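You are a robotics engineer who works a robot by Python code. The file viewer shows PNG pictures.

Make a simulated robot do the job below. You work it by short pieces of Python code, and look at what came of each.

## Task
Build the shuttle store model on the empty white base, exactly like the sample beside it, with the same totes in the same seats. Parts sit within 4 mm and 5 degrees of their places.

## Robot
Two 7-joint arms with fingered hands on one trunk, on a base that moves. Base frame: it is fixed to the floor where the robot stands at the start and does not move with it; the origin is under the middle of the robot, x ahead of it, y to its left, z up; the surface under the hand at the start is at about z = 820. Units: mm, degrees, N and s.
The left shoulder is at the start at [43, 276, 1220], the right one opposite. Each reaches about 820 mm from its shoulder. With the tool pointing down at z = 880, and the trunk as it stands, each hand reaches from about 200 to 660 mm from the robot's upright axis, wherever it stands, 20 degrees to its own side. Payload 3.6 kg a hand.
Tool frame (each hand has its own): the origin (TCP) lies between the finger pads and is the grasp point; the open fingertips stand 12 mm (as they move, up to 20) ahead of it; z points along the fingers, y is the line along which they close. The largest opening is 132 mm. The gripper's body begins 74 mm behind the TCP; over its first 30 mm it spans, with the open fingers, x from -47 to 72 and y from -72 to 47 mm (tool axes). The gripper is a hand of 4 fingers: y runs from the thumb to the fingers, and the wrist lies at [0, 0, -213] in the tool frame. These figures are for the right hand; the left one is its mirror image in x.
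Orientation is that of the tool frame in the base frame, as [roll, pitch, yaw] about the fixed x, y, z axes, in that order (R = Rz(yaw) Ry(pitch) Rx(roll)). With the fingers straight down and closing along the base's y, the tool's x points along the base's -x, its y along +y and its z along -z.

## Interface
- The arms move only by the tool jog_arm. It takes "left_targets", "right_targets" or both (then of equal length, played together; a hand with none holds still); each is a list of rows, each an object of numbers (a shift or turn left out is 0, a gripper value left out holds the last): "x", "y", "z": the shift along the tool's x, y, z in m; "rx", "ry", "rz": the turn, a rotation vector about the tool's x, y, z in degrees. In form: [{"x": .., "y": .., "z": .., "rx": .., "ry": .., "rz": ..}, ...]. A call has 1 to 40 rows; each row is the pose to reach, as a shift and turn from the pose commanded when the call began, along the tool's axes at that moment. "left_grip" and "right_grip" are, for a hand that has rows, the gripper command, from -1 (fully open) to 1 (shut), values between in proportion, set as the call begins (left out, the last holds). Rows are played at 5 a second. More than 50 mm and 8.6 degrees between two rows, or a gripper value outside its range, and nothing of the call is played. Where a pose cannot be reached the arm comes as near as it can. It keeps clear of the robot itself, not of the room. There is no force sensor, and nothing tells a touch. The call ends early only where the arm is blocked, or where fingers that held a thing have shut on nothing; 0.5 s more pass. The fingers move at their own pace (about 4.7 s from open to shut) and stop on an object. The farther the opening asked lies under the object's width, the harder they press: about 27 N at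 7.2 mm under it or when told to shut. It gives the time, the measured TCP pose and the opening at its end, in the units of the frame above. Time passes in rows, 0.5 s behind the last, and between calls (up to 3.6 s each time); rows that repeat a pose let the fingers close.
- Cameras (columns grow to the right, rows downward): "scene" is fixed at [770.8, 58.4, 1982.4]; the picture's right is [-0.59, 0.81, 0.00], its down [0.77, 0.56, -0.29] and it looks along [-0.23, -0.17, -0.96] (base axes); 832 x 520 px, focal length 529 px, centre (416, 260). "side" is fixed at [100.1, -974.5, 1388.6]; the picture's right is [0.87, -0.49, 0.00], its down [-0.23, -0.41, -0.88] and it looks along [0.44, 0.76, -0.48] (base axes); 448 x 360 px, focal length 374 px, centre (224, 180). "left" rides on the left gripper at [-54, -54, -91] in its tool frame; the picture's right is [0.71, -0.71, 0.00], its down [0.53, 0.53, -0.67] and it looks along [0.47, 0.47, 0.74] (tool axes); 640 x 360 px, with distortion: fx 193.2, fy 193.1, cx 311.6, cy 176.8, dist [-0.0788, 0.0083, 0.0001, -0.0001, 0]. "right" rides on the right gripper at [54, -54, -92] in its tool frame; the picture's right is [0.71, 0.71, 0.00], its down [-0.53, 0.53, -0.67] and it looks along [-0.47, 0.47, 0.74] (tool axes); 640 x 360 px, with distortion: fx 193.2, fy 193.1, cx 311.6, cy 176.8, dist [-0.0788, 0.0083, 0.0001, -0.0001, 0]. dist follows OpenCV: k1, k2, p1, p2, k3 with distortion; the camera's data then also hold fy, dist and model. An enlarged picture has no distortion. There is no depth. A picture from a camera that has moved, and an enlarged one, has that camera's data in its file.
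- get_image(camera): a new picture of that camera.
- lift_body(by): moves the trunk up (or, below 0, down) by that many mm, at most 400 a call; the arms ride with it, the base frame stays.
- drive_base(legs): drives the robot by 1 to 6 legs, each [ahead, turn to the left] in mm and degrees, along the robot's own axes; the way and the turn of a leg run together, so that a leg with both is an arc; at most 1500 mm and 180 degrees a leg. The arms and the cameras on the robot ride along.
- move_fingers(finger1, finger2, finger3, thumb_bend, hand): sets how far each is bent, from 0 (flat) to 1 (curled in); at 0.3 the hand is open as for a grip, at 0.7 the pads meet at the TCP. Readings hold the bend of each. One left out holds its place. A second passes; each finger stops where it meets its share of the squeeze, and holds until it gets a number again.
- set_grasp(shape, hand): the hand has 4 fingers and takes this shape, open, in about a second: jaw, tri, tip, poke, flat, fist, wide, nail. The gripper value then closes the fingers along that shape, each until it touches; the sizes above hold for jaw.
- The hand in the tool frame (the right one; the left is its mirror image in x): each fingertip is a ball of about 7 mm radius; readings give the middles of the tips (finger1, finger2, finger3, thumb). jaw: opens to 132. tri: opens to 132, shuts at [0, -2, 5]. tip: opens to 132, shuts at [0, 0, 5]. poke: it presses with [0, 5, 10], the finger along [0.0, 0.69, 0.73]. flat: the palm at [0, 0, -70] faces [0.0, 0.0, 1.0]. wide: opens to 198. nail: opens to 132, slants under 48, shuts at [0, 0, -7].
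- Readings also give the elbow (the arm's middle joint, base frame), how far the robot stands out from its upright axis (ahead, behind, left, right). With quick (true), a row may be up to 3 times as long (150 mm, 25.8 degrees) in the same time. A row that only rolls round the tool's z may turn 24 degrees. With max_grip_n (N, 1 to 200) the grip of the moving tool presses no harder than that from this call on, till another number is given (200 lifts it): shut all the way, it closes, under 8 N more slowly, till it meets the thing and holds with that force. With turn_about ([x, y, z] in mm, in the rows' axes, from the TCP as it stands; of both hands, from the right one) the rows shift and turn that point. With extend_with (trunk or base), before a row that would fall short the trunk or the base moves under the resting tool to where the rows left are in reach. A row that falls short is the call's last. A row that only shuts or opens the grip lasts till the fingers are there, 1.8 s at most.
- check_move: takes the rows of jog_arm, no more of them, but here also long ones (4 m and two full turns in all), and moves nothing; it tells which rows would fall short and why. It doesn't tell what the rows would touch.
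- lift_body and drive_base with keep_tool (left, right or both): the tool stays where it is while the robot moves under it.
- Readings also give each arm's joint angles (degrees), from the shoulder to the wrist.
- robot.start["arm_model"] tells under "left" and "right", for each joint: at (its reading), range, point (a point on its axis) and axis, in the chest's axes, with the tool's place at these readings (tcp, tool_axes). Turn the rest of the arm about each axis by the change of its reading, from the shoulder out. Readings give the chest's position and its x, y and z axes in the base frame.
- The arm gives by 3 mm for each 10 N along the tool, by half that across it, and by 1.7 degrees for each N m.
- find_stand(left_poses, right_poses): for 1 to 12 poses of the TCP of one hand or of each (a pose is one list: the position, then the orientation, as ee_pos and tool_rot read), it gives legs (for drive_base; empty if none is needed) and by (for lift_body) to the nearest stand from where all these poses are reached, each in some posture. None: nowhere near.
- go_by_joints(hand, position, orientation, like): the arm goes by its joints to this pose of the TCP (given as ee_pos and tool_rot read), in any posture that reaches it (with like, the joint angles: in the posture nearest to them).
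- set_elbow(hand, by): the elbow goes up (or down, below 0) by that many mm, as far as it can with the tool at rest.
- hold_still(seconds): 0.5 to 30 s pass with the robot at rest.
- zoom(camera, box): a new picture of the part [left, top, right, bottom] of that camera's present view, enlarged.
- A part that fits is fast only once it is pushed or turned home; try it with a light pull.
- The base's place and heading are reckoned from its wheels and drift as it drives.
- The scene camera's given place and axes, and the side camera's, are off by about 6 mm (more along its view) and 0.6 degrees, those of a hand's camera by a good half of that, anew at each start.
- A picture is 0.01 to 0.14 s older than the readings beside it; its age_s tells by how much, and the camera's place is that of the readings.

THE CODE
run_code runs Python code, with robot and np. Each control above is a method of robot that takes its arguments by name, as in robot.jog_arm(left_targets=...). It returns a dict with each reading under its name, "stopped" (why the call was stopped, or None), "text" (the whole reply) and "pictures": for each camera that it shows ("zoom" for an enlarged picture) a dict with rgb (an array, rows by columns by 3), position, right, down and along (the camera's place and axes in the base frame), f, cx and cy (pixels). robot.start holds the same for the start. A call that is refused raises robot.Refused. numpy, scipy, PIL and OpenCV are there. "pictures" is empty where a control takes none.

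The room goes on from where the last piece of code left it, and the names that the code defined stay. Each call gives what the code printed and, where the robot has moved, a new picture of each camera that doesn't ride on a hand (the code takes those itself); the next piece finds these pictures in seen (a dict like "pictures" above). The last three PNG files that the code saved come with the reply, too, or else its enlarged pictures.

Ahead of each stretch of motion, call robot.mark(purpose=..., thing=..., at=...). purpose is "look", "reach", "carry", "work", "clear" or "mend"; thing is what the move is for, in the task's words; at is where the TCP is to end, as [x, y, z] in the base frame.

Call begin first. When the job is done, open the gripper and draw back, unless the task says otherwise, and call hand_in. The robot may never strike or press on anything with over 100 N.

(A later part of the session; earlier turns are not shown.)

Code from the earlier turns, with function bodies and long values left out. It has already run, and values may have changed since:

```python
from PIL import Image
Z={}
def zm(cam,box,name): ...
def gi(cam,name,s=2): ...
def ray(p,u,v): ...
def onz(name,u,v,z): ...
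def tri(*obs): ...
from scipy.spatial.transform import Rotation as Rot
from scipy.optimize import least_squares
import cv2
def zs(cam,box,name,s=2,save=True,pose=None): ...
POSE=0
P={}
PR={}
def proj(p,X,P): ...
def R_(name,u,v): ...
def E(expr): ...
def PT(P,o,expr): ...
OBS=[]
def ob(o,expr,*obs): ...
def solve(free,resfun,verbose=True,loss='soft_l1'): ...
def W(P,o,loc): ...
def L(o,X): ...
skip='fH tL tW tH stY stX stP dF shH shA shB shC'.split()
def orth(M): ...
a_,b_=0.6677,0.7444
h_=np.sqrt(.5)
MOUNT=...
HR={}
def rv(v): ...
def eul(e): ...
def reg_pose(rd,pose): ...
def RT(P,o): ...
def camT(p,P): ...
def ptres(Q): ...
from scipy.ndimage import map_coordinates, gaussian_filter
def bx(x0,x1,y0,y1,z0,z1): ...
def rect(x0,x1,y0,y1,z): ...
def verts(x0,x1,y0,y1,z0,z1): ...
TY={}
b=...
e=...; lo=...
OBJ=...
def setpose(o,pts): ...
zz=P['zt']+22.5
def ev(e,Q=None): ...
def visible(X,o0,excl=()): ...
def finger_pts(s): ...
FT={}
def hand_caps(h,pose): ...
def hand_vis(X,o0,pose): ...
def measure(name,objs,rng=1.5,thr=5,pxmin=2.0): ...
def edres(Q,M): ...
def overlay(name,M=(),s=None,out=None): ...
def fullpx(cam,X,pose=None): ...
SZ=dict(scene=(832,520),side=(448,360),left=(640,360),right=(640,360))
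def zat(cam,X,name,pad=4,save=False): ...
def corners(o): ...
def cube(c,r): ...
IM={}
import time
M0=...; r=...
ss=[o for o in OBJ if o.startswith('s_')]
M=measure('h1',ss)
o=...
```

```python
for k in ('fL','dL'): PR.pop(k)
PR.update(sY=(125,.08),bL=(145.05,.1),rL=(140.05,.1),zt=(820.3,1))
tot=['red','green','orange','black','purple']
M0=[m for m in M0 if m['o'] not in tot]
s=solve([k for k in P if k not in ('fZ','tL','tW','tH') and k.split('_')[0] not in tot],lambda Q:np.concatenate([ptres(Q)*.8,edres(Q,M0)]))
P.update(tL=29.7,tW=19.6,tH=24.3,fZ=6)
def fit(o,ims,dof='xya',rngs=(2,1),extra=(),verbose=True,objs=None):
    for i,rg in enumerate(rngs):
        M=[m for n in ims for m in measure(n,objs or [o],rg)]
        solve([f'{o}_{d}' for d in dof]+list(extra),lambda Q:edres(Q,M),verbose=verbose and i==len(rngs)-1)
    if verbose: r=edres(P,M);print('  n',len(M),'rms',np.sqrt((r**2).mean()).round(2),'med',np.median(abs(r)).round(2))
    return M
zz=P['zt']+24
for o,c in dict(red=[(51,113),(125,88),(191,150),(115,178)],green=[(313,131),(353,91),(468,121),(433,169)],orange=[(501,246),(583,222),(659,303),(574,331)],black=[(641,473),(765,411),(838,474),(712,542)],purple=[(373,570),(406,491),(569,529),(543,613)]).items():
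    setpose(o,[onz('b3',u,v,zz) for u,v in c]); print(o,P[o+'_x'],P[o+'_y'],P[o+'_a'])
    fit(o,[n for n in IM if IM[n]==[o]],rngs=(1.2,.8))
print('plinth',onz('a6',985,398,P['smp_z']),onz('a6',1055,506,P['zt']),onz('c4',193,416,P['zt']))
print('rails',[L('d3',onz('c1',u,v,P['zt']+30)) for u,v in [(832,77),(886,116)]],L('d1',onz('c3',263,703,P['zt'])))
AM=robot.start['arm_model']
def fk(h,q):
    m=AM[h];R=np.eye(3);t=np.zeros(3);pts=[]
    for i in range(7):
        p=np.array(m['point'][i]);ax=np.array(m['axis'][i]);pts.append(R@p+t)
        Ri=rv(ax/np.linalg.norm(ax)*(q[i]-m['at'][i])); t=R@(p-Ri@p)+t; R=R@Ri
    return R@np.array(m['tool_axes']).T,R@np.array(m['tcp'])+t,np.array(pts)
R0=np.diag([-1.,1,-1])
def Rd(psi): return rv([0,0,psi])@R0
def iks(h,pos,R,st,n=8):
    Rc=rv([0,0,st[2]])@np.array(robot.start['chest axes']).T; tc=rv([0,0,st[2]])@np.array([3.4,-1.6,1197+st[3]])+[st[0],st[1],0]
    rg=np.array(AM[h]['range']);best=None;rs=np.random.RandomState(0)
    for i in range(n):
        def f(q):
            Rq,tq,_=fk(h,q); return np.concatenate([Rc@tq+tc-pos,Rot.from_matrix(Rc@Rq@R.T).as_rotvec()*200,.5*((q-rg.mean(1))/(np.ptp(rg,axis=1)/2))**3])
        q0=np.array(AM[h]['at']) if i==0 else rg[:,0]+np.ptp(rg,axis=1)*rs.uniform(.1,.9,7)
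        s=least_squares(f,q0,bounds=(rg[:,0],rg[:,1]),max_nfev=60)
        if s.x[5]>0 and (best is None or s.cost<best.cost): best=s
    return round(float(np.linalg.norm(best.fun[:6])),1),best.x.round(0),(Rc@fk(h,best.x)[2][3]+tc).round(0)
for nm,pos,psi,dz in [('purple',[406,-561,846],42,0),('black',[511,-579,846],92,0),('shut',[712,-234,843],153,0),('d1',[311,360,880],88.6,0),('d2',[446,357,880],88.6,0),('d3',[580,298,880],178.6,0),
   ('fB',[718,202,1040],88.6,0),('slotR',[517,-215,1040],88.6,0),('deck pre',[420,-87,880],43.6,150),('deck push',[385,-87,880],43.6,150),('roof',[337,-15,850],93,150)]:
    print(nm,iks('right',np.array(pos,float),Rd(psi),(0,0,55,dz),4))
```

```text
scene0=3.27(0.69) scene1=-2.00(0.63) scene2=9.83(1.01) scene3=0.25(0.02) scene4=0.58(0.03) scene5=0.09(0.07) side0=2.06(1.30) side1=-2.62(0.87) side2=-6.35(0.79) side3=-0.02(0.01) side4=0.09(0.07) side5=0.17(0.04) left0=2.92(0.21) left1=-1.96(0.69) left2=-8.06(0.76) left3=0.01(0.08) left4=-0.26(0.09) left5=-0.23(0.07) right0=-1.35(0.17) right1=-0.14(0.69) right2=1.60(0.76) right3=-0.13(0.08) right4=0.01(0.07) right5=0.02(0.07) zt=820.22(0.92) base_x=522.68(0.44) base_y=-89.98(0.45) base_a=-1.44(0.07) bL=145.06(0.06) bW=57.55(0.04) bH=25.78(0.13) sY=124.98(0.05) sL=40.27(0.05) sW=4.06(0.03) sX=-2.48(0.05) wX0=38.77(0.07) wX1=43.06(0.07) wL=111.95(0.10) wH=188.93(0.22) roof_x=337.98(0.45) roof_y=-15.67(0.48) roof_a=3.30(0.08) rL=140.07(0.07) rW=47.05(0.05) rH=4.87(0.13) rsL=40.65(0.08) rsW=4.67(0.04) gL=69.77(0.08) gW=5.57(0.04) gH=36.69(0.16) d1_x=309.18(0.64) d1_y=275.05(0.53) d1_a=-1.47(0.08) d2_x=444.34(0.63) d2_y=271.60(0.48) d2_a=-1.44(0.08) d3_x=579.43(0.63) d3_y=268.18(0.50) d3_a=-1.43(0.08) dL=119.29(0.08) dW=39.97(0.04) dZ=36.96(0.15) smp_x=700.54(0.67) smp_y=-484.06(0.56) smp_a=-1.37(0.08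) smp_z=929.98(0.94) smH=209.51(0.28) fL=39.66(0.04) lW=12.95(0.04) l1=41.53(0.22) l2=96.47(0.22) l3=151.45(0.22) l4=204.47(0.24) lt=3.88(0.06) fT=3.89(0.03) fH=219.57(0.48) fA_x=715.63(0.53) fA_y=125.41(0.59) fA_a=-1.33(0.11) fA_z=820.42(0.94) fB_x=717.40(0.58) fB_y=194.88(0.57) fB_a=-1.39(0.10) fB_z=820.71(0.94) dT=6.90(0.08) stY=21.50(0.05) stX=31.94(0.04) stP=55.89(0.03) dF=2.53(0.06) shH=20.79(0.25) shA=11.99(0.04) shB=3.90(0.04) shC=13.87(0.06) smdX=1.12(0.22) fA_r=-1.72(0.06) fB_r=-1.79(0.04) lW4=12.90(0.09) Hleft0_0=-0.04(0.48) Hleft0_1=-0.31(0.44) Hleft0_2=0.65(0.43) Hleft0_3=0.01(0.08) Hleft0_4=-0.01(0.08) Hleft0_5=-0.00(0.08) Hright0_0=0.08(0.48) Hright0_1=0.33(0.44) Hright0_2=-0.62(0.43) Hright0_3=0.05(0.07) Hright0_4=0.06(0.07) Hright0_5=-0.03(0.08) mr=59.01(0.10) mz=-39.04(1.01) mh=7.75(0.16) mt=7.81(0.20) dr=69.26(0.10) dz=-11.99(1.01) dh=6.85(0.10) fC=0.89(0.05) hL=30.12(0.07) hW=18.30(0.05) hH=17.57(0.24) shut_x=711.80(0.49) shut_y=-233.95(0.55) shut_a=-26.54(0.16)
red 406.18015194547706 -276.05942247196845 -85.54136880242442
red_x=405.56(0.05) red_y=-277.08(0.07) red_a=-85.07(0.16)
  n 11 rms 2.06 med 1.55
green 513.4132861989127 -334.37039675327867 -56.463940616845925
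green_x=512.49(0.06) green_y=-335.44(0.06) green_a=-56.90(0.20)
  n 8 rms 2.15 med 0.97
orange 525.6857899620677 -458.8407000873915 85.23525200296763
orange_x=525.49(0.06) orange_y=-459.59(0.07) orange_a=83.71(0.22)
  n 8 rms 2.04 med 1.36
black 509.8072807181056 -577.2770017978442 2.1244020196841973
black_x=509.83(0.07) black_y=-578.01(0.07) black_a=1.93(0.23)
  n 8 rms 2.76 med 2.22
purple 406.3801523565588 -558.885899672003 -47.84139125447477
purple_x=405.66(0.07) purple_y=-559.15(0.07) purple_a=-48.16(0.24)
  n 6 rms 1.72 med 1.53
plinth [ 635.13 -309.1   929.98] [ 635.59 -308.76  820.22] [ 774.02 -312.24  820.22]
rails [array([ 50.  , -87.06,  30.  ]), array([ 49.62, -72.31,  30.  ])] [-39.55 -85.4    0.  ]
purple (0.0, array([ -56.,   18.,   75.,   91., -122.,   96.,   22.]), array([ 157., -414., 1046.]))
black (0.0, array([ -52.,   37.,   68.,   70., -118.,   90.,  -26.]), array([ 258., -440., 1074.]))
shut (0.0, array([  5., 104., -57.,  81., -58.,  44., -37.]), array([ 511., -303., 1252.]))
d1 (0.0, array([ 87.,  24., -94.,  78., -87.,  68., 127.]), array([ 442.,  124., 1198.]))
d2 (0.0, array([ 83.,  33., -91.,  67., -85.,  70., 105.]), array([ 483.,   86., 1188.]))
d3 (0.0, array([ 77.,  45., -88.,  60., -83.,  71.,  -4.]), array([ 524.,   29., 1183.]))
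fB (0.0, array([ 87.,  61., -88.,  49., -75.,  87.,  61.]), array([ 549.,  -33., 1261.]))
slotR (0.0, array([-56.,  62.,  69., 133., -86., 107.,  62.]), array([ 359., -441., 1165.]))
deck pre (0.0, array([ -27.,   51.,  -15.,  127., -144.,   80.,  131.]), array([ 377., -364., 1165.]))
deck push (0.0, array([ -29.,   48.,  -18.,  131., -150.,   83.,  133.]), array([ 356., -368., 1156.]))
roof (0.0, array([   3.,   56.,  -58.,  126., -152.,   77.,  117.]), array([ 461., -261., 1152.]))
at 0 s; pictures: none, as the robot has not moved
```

```python
from scipy.spatial.transform import Slerp
ODO=[np.eye(3),np.zeros(3)]
cur={h:RT(P,f'H{h}0') for h in ('left','right')}
last=robot.start; RD={0:robot.start}
def reg_pose(rd,pose,sp=.8,sr=.15):
    RD[pose]={k:v for k,v in rd.items() if k!='pictures'}
    for h in ('left','right'):
        o=f'H{h}{pose}'; HR[o]=(ODO[0]@eul(rd[h+'_tool_rot']),ODO[0]@np.array(rd[h+'_ee_pos'])+ODO[1]); FT[h,pose]=rd[h+'_fingertips']
        for i in range(6): P[f'{o}_{i}']=0.;PR[f'{o}_{i}']=(0,sp if i<3 else sr)
def rvec(R): return np.degrees(Rot.from_matrix(R).as_rotvec())
def after(rd,hs=('right',),quiet=False):
    global POSE,last
    POSE+=1; last=rd; reg_pose(rd,POSE)
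    if rd['stopped']: print('STOPPED',rd['stopped']); print(rd['text'])
    if not quiet:
        for h in hs:
            R,t=HR[f'H{h}{POSE}']
            print(f"[{POSE}] t={rd['clock']} {h} at",t.round(1),'err',(t-cur[h][1]).round(1),rvec(R@cur[h][0].T).round(2),'gap',rd[h+'_finger_gap'],'elbow',rd[h+'_elbow'],'q',np.round(rd[h+'_joint angles']).astype(int).tolist())
    return rd
def path(start,wps,blend=40,v=42,acc=14,vend=None,vstart=None,w=7.8):
    # wps: list of (pos,R or None); orientation is spread between the given ones
    pts=[np.array(start[1],float)]+[np.array(p,float) for p,_ in wps]; Rs=[start[0]]+[r for _,r in wps]
    if Rs[-1] is None: Rs[-1]=[r for r in Rs if r is not None][-1]
    cl=np.concatenate([[0],np.cumsum([max(np.linalg.norm(b-a),1e-3) for a,b in zip(pts,pts[1:])])])
    ki=[i for i,r in enumerate(Rs) if r is not None]; sl=Slerp(cl[ki],Rot.from_matrix([Rs[i] for i in ki]))
    S=np.linspace(0,cl[-1],1500); X=np.stack([np.interp(S,cl,np.array(pts)[:,k]) for k in range(3)],1)
    bl=blend if hasattr(blend,'__len__') else [blend]*len(pts)
    for i in range(1,len(pts)-1):
        l0,l1=cl[i]-cl[i-1],cl[i+1]-cl[i]; b0,b1=min(bl[i-1],l0*.5),min(bl[i-1],l1*.5)
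        if b0<=0: continue
        A=pts[i]+(pts[i-1]-pts[i])*b0/l0; B=pts[i]+(pts[i+1]-pts[i])*b1/l1; k=(S>cl[i]-b0)&(S<cl[i]+b1); u=((S[k]-cl[i]+b0)/(b0+b1))[:,None]
        X[k]=(1-u)**2*A+2*u*(1-u)*pts[i]+u**2*B
    RR=sl(np.clip(S,0,cl[-1])); ds=np.maximum(np.linalg.norm(np.diff(X,axis=0),axis=1),np.degrees((RR[1:]*RR[:-1].inv()).magnitude())*v/w)+1e-9
    C=np.concatenate([[0],np.cumsum(ds)]); cm=(C[1:]+C[:-1])/2
    vv=np.minimum(v,np.minimum(np.sqrt(2*(vstart or acc)*cm),np.sqrt(2*(vend or acc)*(C[-1]-cm))))
    T=np.concatenate([[0],np.cumsum(ds/vv)]); n=max(1,int(np.ceil(T[-1]))); ss=np.interp(np.linspace(0,T[-1],n+1)[1:],T,S)
    return [(sl(min(s,cl[-1])).as_matrix(),np.array([np.interp(s,S,X[:,k]) for k in range(3)])) for s in ss]
def rows(start,ps):
    R,t=start; out=[]
    for Rp,tp in ps:
        d=R.T@(tp-t); r=rvec(R.T@Rp); out.append(dict(x=d[0]/1e3,y=d[1]/1e3,z=d[2]/1e3,rx=r[0],ry=r[1],rz=r[2]))
    return [{k:float(v) for k,v in o.items()} for o in out]
def G(op): return float(np.clip(1-2*op/132,-1,1))
def play(ps,grip=None,quiet=False,**kw):
    n=max(len(p) for p in ps.values()); a={}
    for h,p in ps.items(): a[h+'_targets']=rows(cur[h],p+[p[-1]]*(n-len(p)))
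    for h,g in (grip or {}).items(): a[h+'_grip']=G(g)
    rd=robot.jog_arm(**a,**kw)
    for h,p in ps.items(): cur[h]=p[-1]
    after(rd,list(ps),quiet)
    if rd['stopped']: raise RuntimeError(rd['stopped'])
    return rd
def go(h,wps,op=None,force=None,hold=0,**kw):
    p=path(cur[h],wps,**kw); p+= [p[-1]]*hold
    return play({h:p},None if op is None else {h:op},**({'max_grip_n':force} if force else {}))
def chk(h,wps,**kw):
    p=path(cur[h],wps,**kw); r=robot.check_move(**{h+'_targets':rows(cur[h],p)}); print(len(p),'rows:',r['text']); return r
def grip(h,op,n=1,force=None):
    rd=play({h:[cur[h]]*n},{h:op},**({'max_grip_n':force} if force else {})); print('   tips',rd[h+'_fingertips'],rd[h+'_bend']); return rd
def mark(purpose,thing,at): robot.mark(purpose=purpose,thing=thing,at=[round(float(a),1) for a in at])
def xy(o,z): return np.array([P[o+'_x'],P[o+'_y'],z])
Rg=Rd(P['purple_a']+90)
wr=[(xy('purple',950),Rg),(xy('purple',875),Rg)]
chk('right',wr); chk('left',[([400,300,1189],Rd(0))])
mark('reach','purple tote',xy('purple',846))
rd=play({'right':path(cur['right'],wr),'left':path(cur['left'],[([400,300,1189],Rd(0))],v=22)},{'right':84})
print(rd['text'])
gi('right','p1')
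```

```text
13 rows: every row is in reach
right fingertips at the last pose, as now bent (base frame): [[351.0, -606.0, 871.0], [356.0, -505.0, 871.0], [458.0, -510.0, 871.0], [453.0, -613.0, 871.0]]
8 rows: every row is in reach
left fingertips at the last pose, as now bent (base frame): [[471.0, 301.0, 1185.0], [398.0, 374.0, 1185.0], [325.0, 301.0, 1184.0], [398.0, 228.0, 1184.0]]
[1] t=3.8 right at [ 404.8 -558.3  876.4] err [-0.9  0.9  1.4] [-0.07  0.07  0.06] gap 83.4 elbow [136.2, -577.3, 1199.0] q [41, 86, -60, 88, -88, 68, 59]
[1] t=3.8 left at [ 399.7  301.2 1189.8] err [-0.3  1.2  0.8] [-0.  0. -0.] gap 131.9 elbow [223.3, 515.8, 1313.8] q [93, 77, -60, 108, -67, 106, -34]
clock: 3.8
left_ee_pos: [399.7, 301.2, 1189.8]
left_tool_rot: [-180.0, 0.0, 180.0]
left_finger_gap: 131.9
left_shape: jaw
left_bend: [0.3, 0.3, 0.3, 0.3]
left_fingertips: [[-72.4, -0.1, 5.0], [0.4, 73.2, 5.1], [73.1, 0.2, 5.1], [0.0, -72.9, 5.1]]
left_joint angles: [92.7, 76.6, -59.5, 107.9, -67.2, 106.0, -33.5]
left_elbow: [223.3, 515.8, 1313.8]
right_ee_pos: [404.8, -558.3, 876.4]
right_tool_rot: [180.0, -0.1, -138.1]
right_finger_gap: 83.4
right_shape: jaw
right_bend: [0.45, 0.45, 0.45, 0.45]
right_fingertips: [[48.9, -0.3, 4.8], [0.0, 49.5, 5.2], [-49.0, 0.1, 4.3], [0.2, -49.4, 4.9]]
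right_joint angles: [41.2, 86.4, -60.3, 87.5, -88.0, 68.0, 58.6]
right_elbow: [136.2, -577.3, 1199.0]
left joints allow a turn about the tool's z of: [140.0, -210.0]
right joints allow a turn about the tool's z of: [110.0, -230.0]
trunk travel left (down, up): [-474.0, 202.0]
robot x, y, heading: [0.9, 0.3, -0.0]
stands out: [479.0, 250.0, 579.0, 665.0]
chest position: [3.7, 0.5, 1197.8]
chest axes: [[0.9999, 0.0, -0.0155], [0.0, 1.0, 0.0], [0.0155, 0.0, 0.9999]]
at 4 s; pictures: scene, side, p1.png
```

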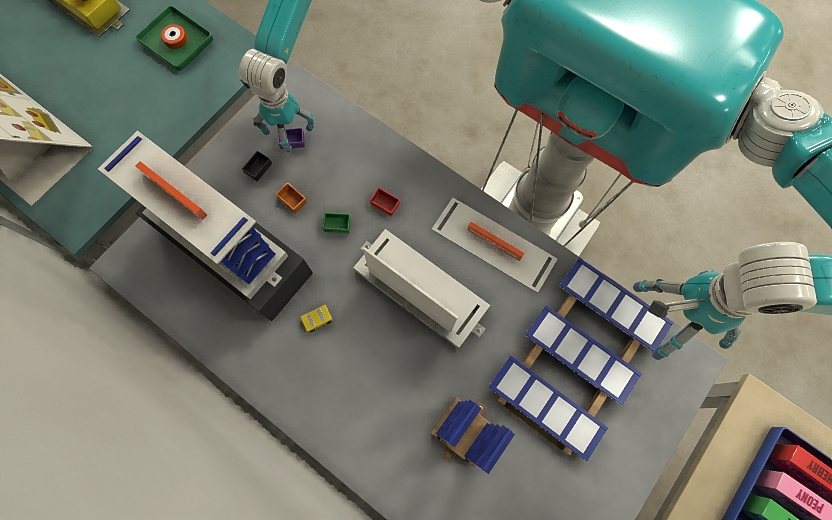

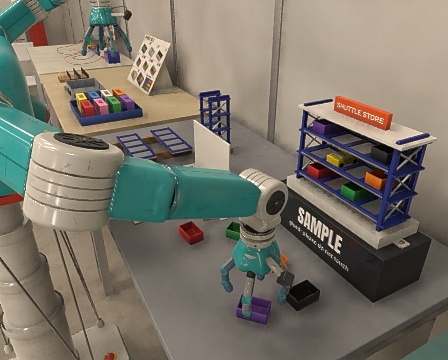

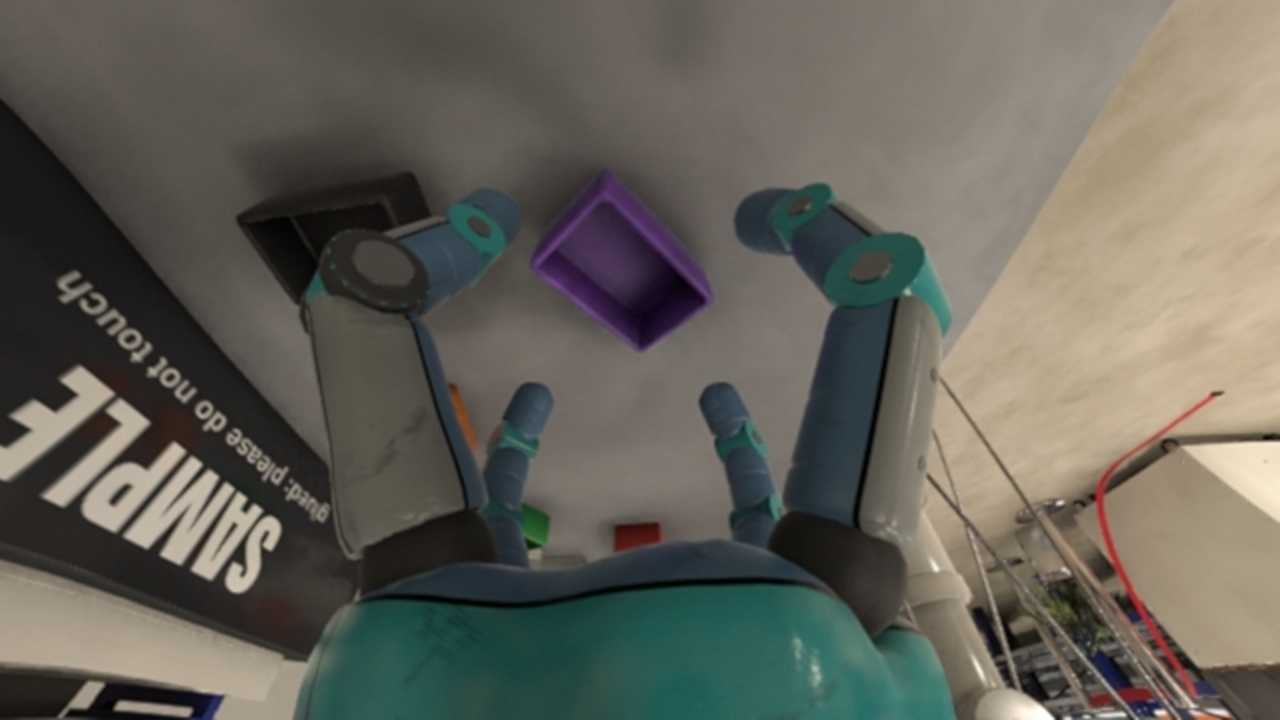

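```python
def finger_pts(s):
    r=73-66*s
    def pts(x):
        th=np.radians([x[0],x[0]-x[1],x[0]-1.8*x[1]]); p=[np.array([35.,-77])]
        for l,t in zip((45.2,29,17.3),th): p.append(p[-1]+l*np.array([np.sin(t),np.cos(t)]))
        return np.array(p)
    k=round(r)
    if k not in FC: FC[k]=pts(least_squares(lambda x:pts(x)[-1]-[k,5],[30,30]).x)
    return FC[k]
FC={}
for r in (73,66,58,49,37,27,11): print(r,finger_pts((73-r)/66).round(0).tolist())
def locate(h,objs,ims=None,dof=(0,1,2,3,4,5),rngs=(2.5,1),show=False,verbose=True):
    o=f'H{h}{POSE}'
    if ims is None:
        ims=[]
        for b in objs: zat(h,corners(b),f'{b}_{h}{POSE}',pad=10); ims.append(f'{b}_{h}{POSE}')
    M=fit(o,ims,dof=[str(d) for d in dof],rngs=rngs,objs=objs,verbose=verbose)
    if show:
        for n in ims: overlay(n,M)
    R,t=RT(P,o); print('  true',t.round(2),'vs cmd',(t-cur[h][1]).round(2),rvec(R@cur[h][0].T).round(2))
    return M
M=locate('right',['purple'],show=True)
zat('side',cube(cur['right'][1]+[0,0,10],[60,60,60]),'p2',save=True)
```

```text
73 [[35.0, -77.0], [60.0, -39.0], [70.0, -12.0], [73.0, 5.0]]
66 [[35.0, -77.0], [62.0, -41.0], [68.0, -12.0], [66.0, 5.0]]
58 [[35.0, -77.0], [61.0, -40.0], [64.0, -11.0], [58.0, 5.0]]
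49 [[35.0, -77.0], [59.0, -39.0], [58.0, -10.0], [49.0, 5.0]]
37 [[35.0, -77.0], [55.0, -36.0], [49.0, -8.0], [37.0, 5.0]]
27 [[35.0, -77.0], [49.0, -34.0], [40.0, -7.0], [27.0, 5.0]]
11 [[35.0, -77.0], [37.0, -32.0], [24.0, -6.0], [11.0, 5.0]]
Hright1_0=0.68(0.17) Hright1_1=-0.92(0.20) Hright1_2=1.15(0.26) Hright1_3=-0.12(0.15) Hright1_4=0.03(0.15) Hright1_5=0.06(0.14)
  n 4 rms 4.96 med 2.89
  true [ 405.48 -559.22  877.55] vs cmd [-0.18 -0.07  2.55] [-0.18  0.1   0.12]
at 4 s; pictures: purple_right1_o.png, p2.png
```

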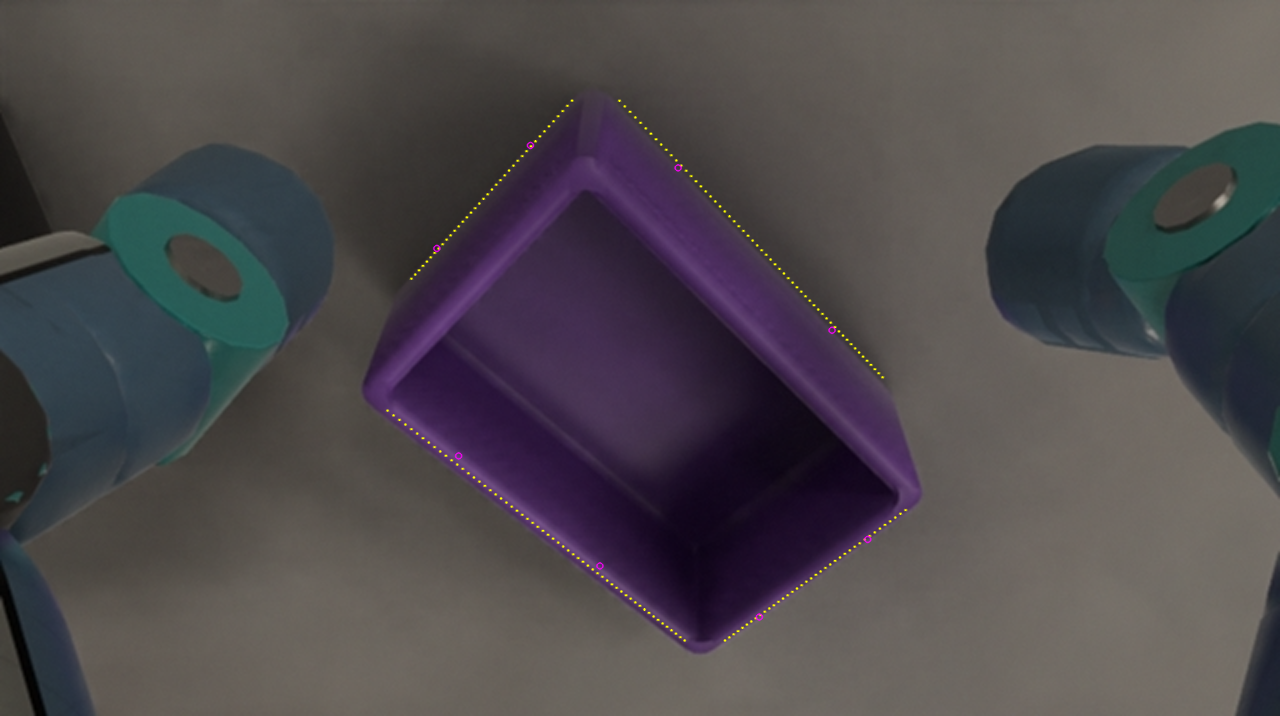

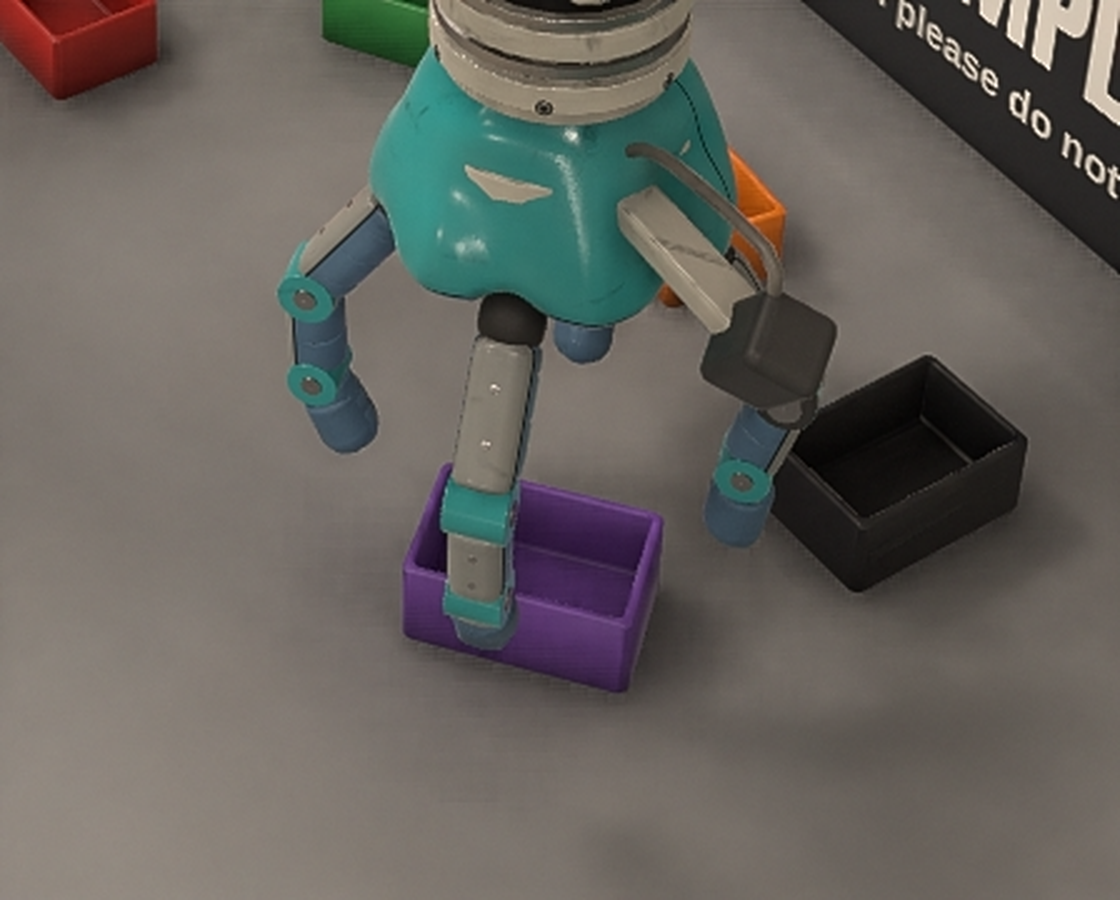

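```python
cur['right']=(cur['right'][0],cur['right'][1]+[-.3,.3,1.0])
go('right',[(xy('purple',839.5),Rg)],acc=8)
grip('right',28,n=2,force=10)
gi('right','p1')
zat('side',cube(cur['right'][1]+[0,0,10],[60,60,60]),'p2',save=True)
```

```text
[2] t=5.3 right at [ 404.3 -557.2  840.1] err [-1.4  2.   0.6] [-0.13  0.15  0.06] gap 83.4 elbow [141.8, -574.0, 1176.4] q [39, 83, -62, 84, -90, 65, 58]
[3] t=6.8 right at [ 404.2 -557.1  840.1] err [-1.5  2.1  0.6] [-0.13  0.15  0.06] gap 48.4 elbow [142.6, -575.0, 1179.8] q [39, 83, -62, 84, -90, 65, 58]
   tips [[24.4, 0.4, 3.8], [-0.1, 36.4, 5.2], [-24.9, -0.1, 4.2], [0.8, -32.2, 5.6]] [0.6, 0.52, 0.6, 0.55]
at 7 s; pictures: scene, side, p1.png, p2.png
```

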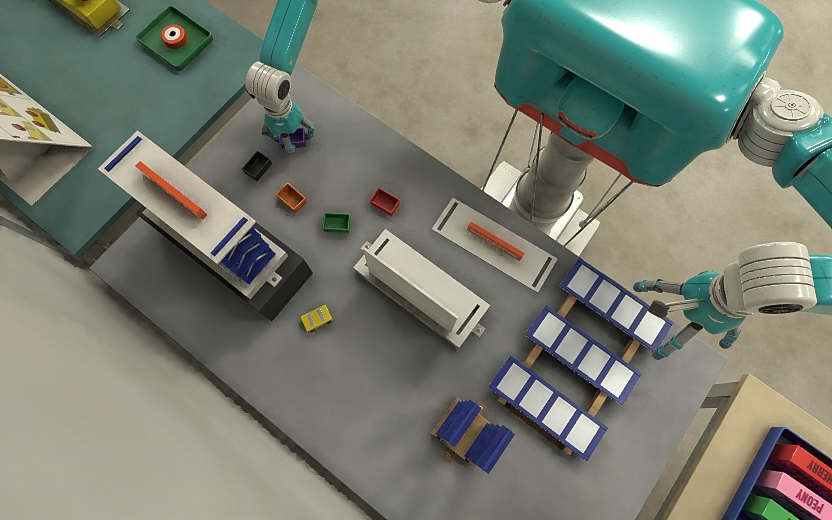

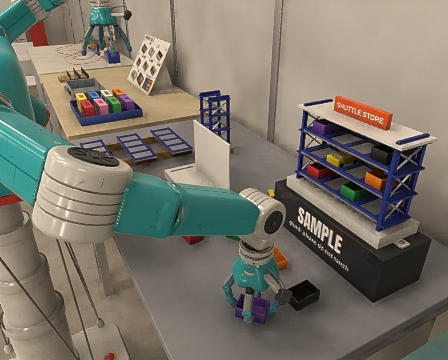

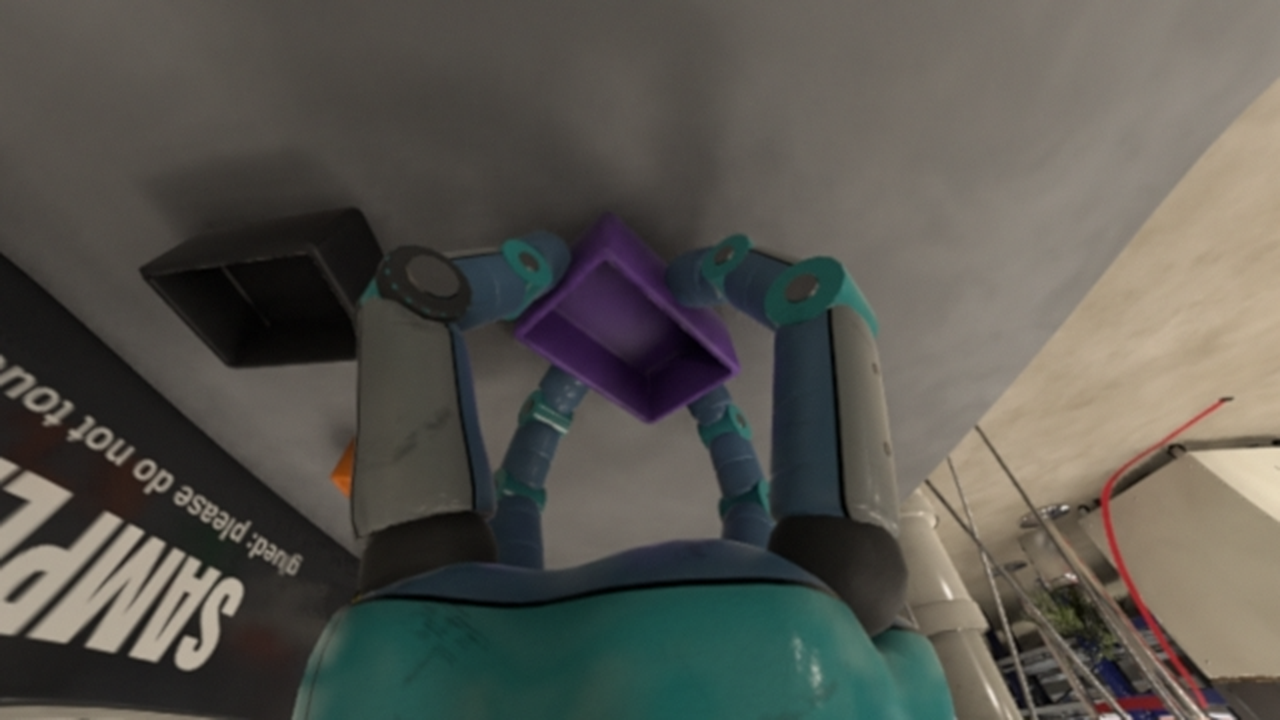

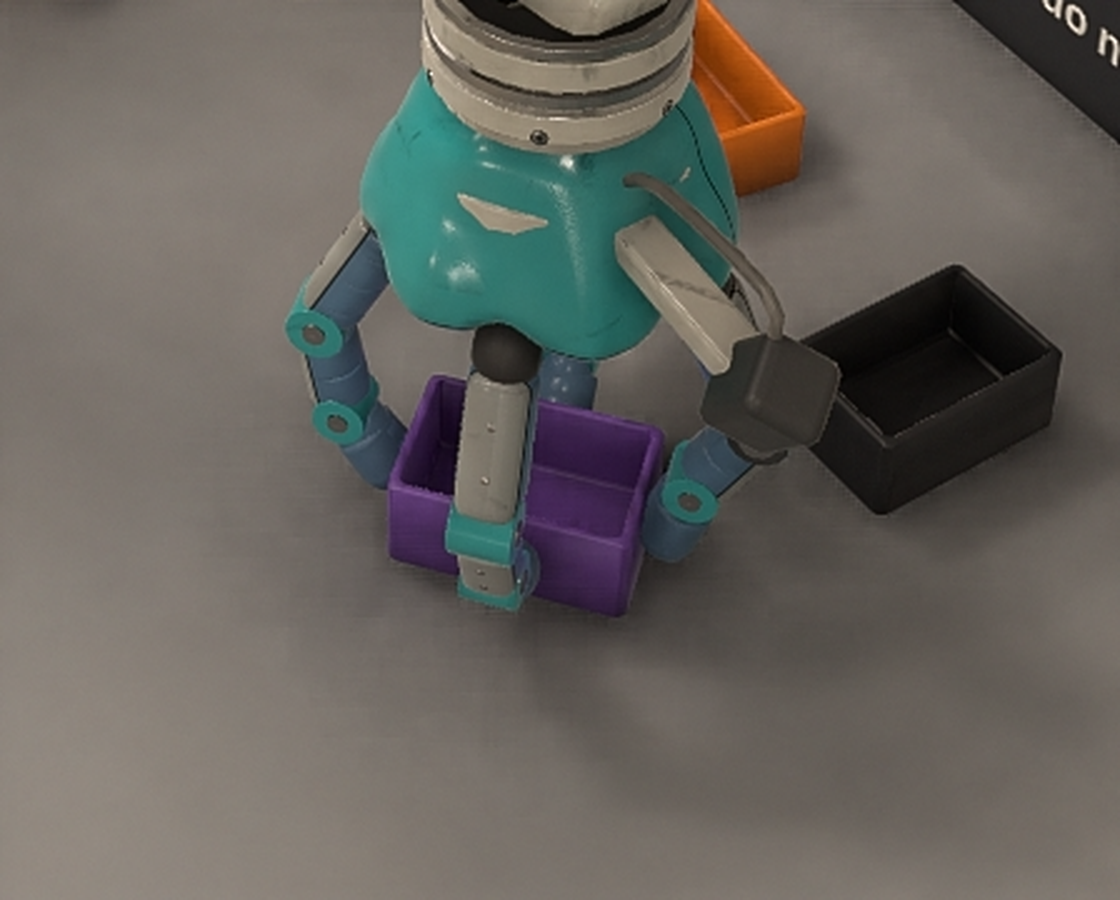

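```python
def seat(d,k,z=0): return W(P,d,[0,k*P['stP'],P['dZ']-3+z])
mark('carry','purple tote',seat('d1',1.5,20))
go('right',[(xy('purple',940),Rg),([430,-190,980],Rd(33.6))],blend=60)
rd=robot.drive_base(legs=[[0,55]])
Rt=rv([0,0,55])
for h in cur: cur[h]=(Rt@cur[h][0],Rt@cur[h][1])
after(rd,('left','right')); print(rd['robot x, y, heading'],rd['right_fingertips'],rd['chest position'])
gi('right','p1')
```

```text
[4] t=10.2 right at [ 429.1 -188.9  980.7] err [-0.9  1.1  0.7] [-0.  -0.   0.4] gap 48.1 elbow [304.7, -449.7, 1172.1] q [70, 51, -61, 109, -96, 95, 126]
[5] t=13.7 left at [  15.7  476.5 1189.7] err [ 32.  -23.2   0.7] [-0.  -0.  -0.1] gap 131.9 elbow [-258.3, 453.3, 1312.7] q [93, 77, -59, 108, -67, 106, -34]
[5] t=13.7 right at [433.8 221.1 979.8] err [ 31.5 -22.2  -0.2] [ 0.   0.  -0.2] gap 48.5 elbow [573.7, -33.6, 1171.4] q [70, 51, -61, 109, -96, 95, 127]
[36.3, -25.3, 54.9] [[24.8, -0.1, 3.8], [-0.1, 36.4, 5.2], [-24.9, -0.1, 4.2], [0.8, -32.2, 5.6]] [37.1, -20.5, 1197.5]
at 14 s; pictures: scene, side, p1.png
```

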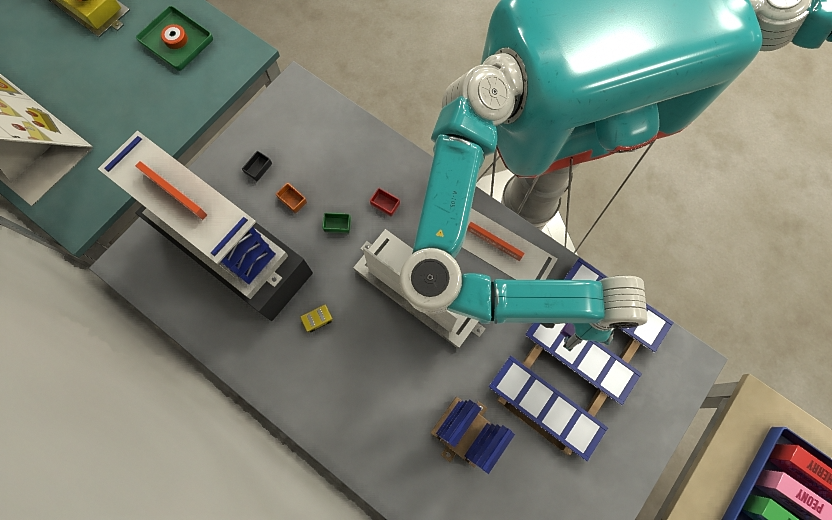

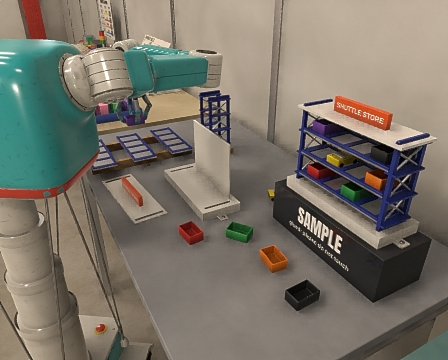

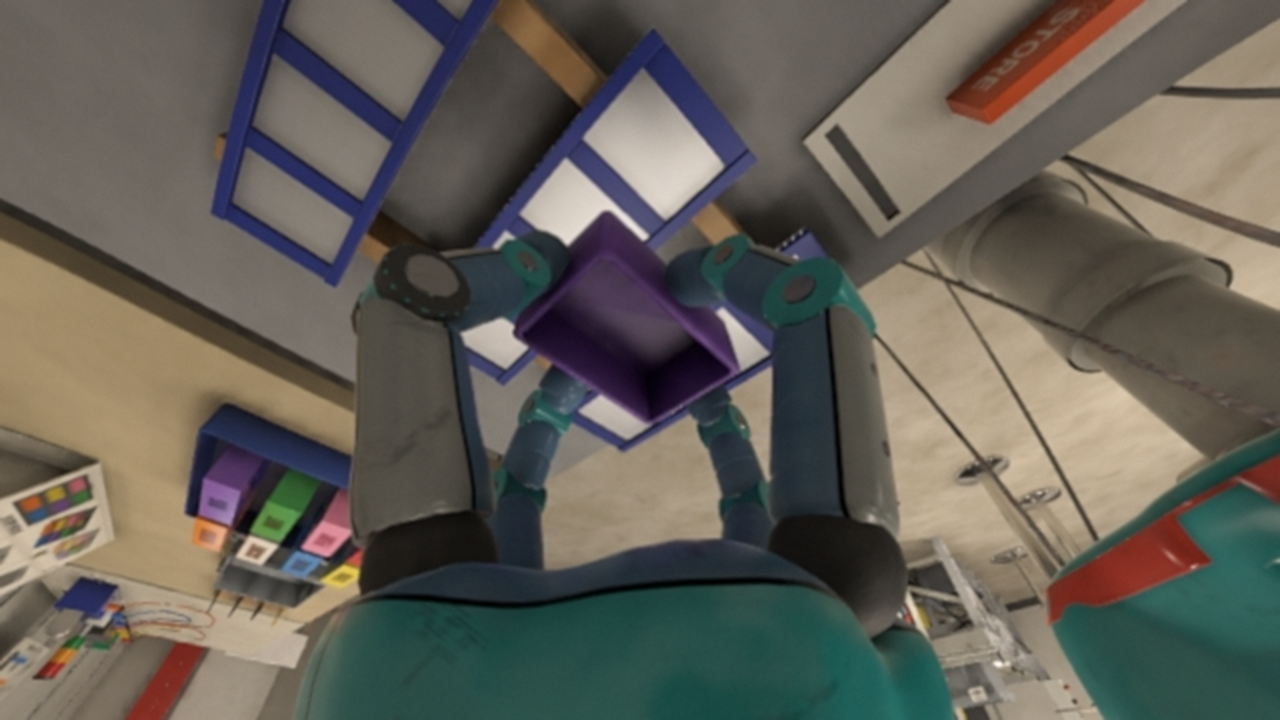

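```python
def und(u,v,s=2):
    p=robot.start['pictures']['right'];K=np.array([[p['f'],0,p['cx']],[0,p['fy'],p['cy']],[0,0,1]])
    x=np.array([(u/s-p['cx'])/p['f'],(v/s-p['cy'])/p['fy']]); y=x.copy()
    for i in range(60):
        r2=y@y; y=x/(1+p['dist'][0]*r2+p['dist'][1]*r2*r2)
    return y
def ptfit(free,cam,pts):
    p=dict(cam=cam,pose=POSE,f=193.2,cx=0,cy=0)
    f=lambda Q:np.concatenate([proj(p,PT(Q,o,e),Q)[0]-und(u,v)*193.2 for o,e,u,v in pts])
    solve(free,f); print(f(P).round(1))
o=f'Hright{POSE}'
PR[o+'_0']=PR[o+'_1']=(0,20);PR[o+'_5']=(0,3)
ptfit([f'{o}_{i}' for i in range(6)],'right',[('d2','dW,-dL,dZ',654,30),('d2','-dW,-dL,dZ',756,157),('d3','dW,dL,dZ',211,213),('d3','-dW,dL,dZ',334,285),('roof','rW,rL,rH',803,139),('roof','-rW,rL,rH',879,237),('d1','-dW,dL,dZ',624,451)])
def setRT(o,R,t):
    e=Rot.from_matrix(R).as_euler('xyz',degrees=True); P.update({o+'_x':t[0],o+'_y':t[1],o+'_z':t[2],o+'_r':e[0],o+'_p':e[1],o+'_a':e[2]})
def mul(A,B): return A[0]@B[0],A[0]@B[1]+A[1]
def inv(A): return A[0].T,-A[0].T@A[1]
def HP(h='right'): return RT(P,f'H{h}{POSE}')
inh=(Rd(90).T,np.array([0,2.1,20.]))
setRT('purple',*mul(HP(),inh))
M5=locate('right',['d2','d3','roof'],rngs=(2,1),show=True)
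```

```text
Hright5_0=4.69(0.62) Hright5_1=-6.59(0.59) Hright5_2=0.74(0.57) Hright5_3=0.01(0.14) Hright5_4=0.03(0.14) Hright5_5=-0.67(0.15)
[-0.9 -2.5  0.6  1.1 -0.4 -0.4  1.   1.3  0.1  1.   0.2  0.3 -0.1  0.3]
Hright5_0=5.16(0.11) Hright5_1=-6.57(0.10) Hright5_2=1.25(0.06) Hright5_3=0.07(0.04) Hright5_4=0.04(0.04) Hright5_5=-0.52(0.01)
  n 65 rms 1.83 med 0.79
  true [438.96 214.53 981.05] vs cmd [ 36.68 -28.73   1.05] [ 0.07  0.04 -0.72]
at 14 s; pictures: d2_right5_o.png, d3_right5_o.png, roof_right5_o.png
```

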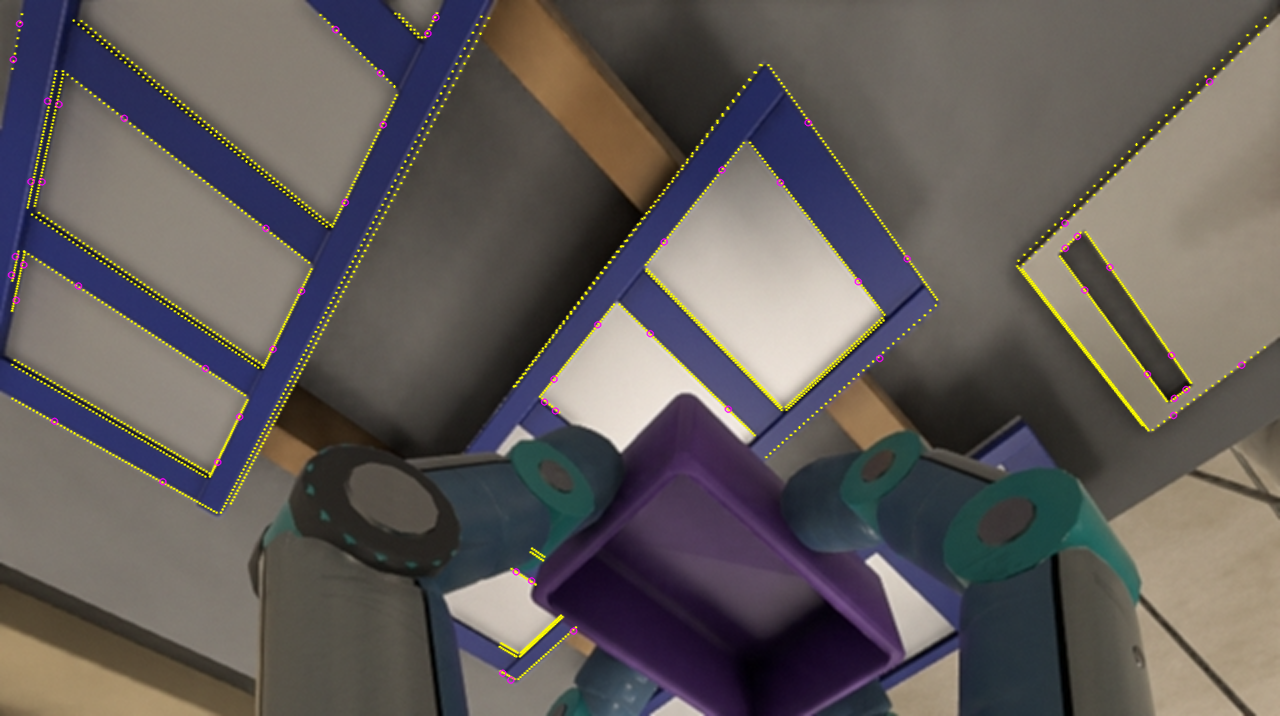

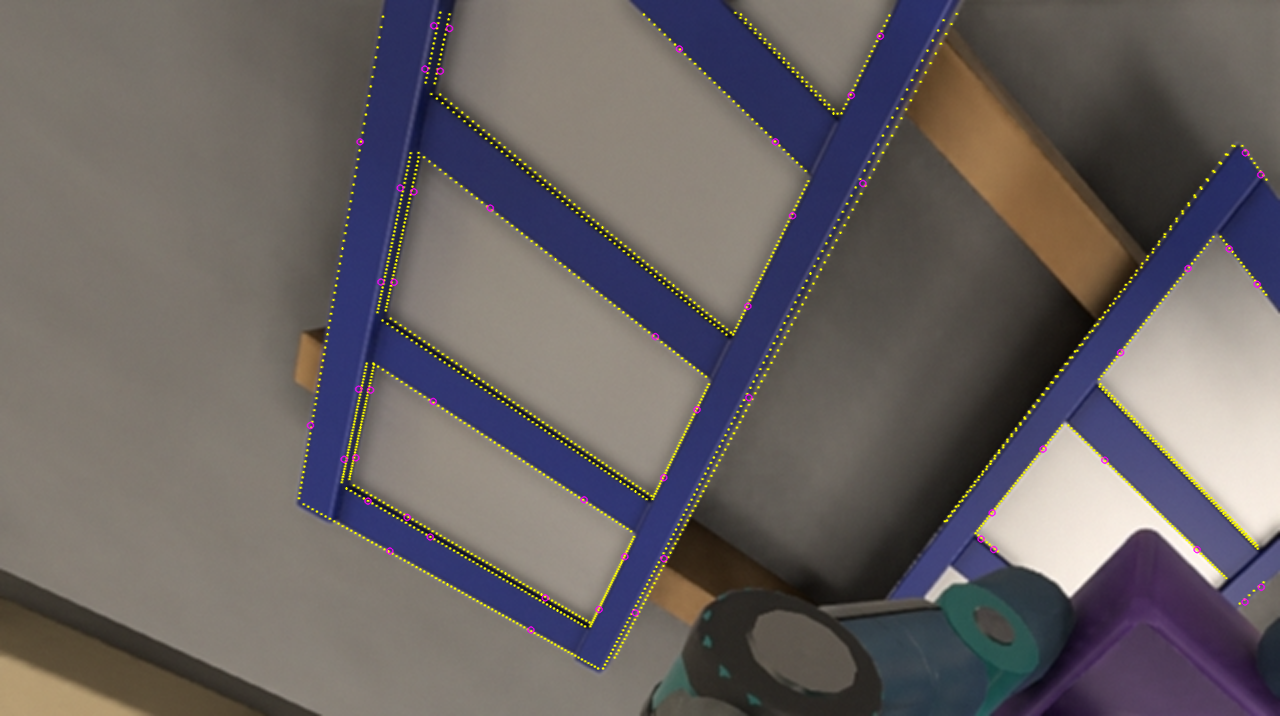

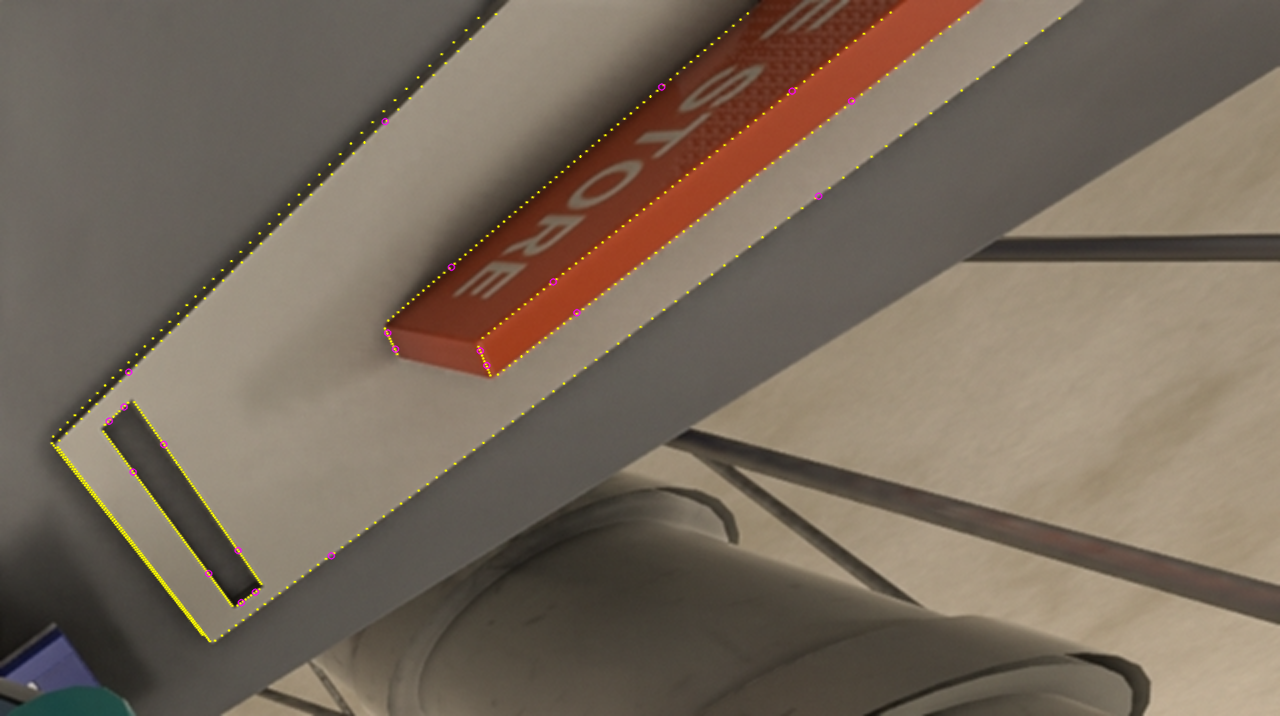

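```python
def set_odo(h='right'):
    R,t=HP(h); Rr=eul(last[h+'_tool_rot']); a=rvec(R@Rr.T)[2]; ODO[0]=rv([0,0,a]); ODO[1]=t-ODO[0]@np.array(last[h+'_ee_pos']); ODO[1][2]*=.5; print('odo',a,ODO[1])
set_odo()
cur['right']=HP()
cur['left']=(ODO[0]@eul(last['left_tool_rot']),ODO[0]@np.array(last['left_ee_pos'])+ODO[1])
P.update(dF=3,dT=7)
def chroma(n):
    p=dict(Z[n]); I=gaussian_filter(p['rgb'].astype(float),(.8,.8,0)); p['g']=(I-I.mean(2,keepdims=True))/np.sqrt(I.mean(2,keepdims=True)+10)*15; p.pop('segs',None); Z[n+'c']=p; return n+'c'
def tipoff(h='right'):
    t=np.array(last[h+'_fingertips']); return np.array([(t[0,0]+t[2,0])/2,(t[1,1]+t[3,1])/2])
def inhand(o,inh,show=False):
    setRT(o,*mul(HP(),inh)); n=f'{o}_in{POSE}'; zat('right',corners(o),n,pad=10)
    if o!='black' and OBJ[o]=='tote': n=chroma(n)
    M=fit(o,[n],rngs=(2,1))
    if show: overlay(n,M)
    r=mul(inv(HP()),RT(P,o)); print('  in hand',r[1].round(2),rvec(r[0]@inh[0].T).round(2),'tips',tipoff()); return r
inh=inhand('purple',inh,True)
def target(d,k,inh,z=0,flip=0): return mul((RT(P,d)[0]@rv([0,0,180*flip]),seat(d,k,z)),inv(inh))
T=target('d1',1.5,inh,14)
go('right',[(T[1]+[0,0,40],T[0]),(T[1],T[0])],vend=8)
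setRT('purple',*mul(HP(),inh))
zs('right',[100,20,540,268],'q1',2,False)
M=locate('right',['d1','d2'],['q1'],show=True)
```

```text
odo -0.5172207736134969 [ 3.18 -2.65  0.62]
purple_x=436.52(0.11) purple_y=215.65(0.15) purple_a=-1.43(0.47)
  n 3 rms 1.47 med 0.62
  in hand [-1.01  2.46 20.  ] [-0.    0.   -0.69] tips [-0.05  2.1 ]
[6] t=16.2 right at [314.3 354.9 888.4] err [ 0.6 -2.9  0.2] [-0.    0.    0.04] gap 48.5 elbow [450.5, 107.6, 1127.1] q [75, 15, -71, 72, -106, 87, 126]
Hright6_0=-1.41(0.11) Hright6_1=1.02(0.11) Hright6_2=-0.69(0.15) Hright6_3=-0.07(0.12) Hright6_4=-0.08(0.11) Hright6_5=0.31(0.05)
  n 13 rms 3.11 med 2.48
  true [312.9  355.88 887.73] vs cmd [-0.85 -1.87 -0.46] [-0.07 -0.08  0.35]
at 16 s; pictures: scene, side, purple_in5c_o.png, q1_o.png
```

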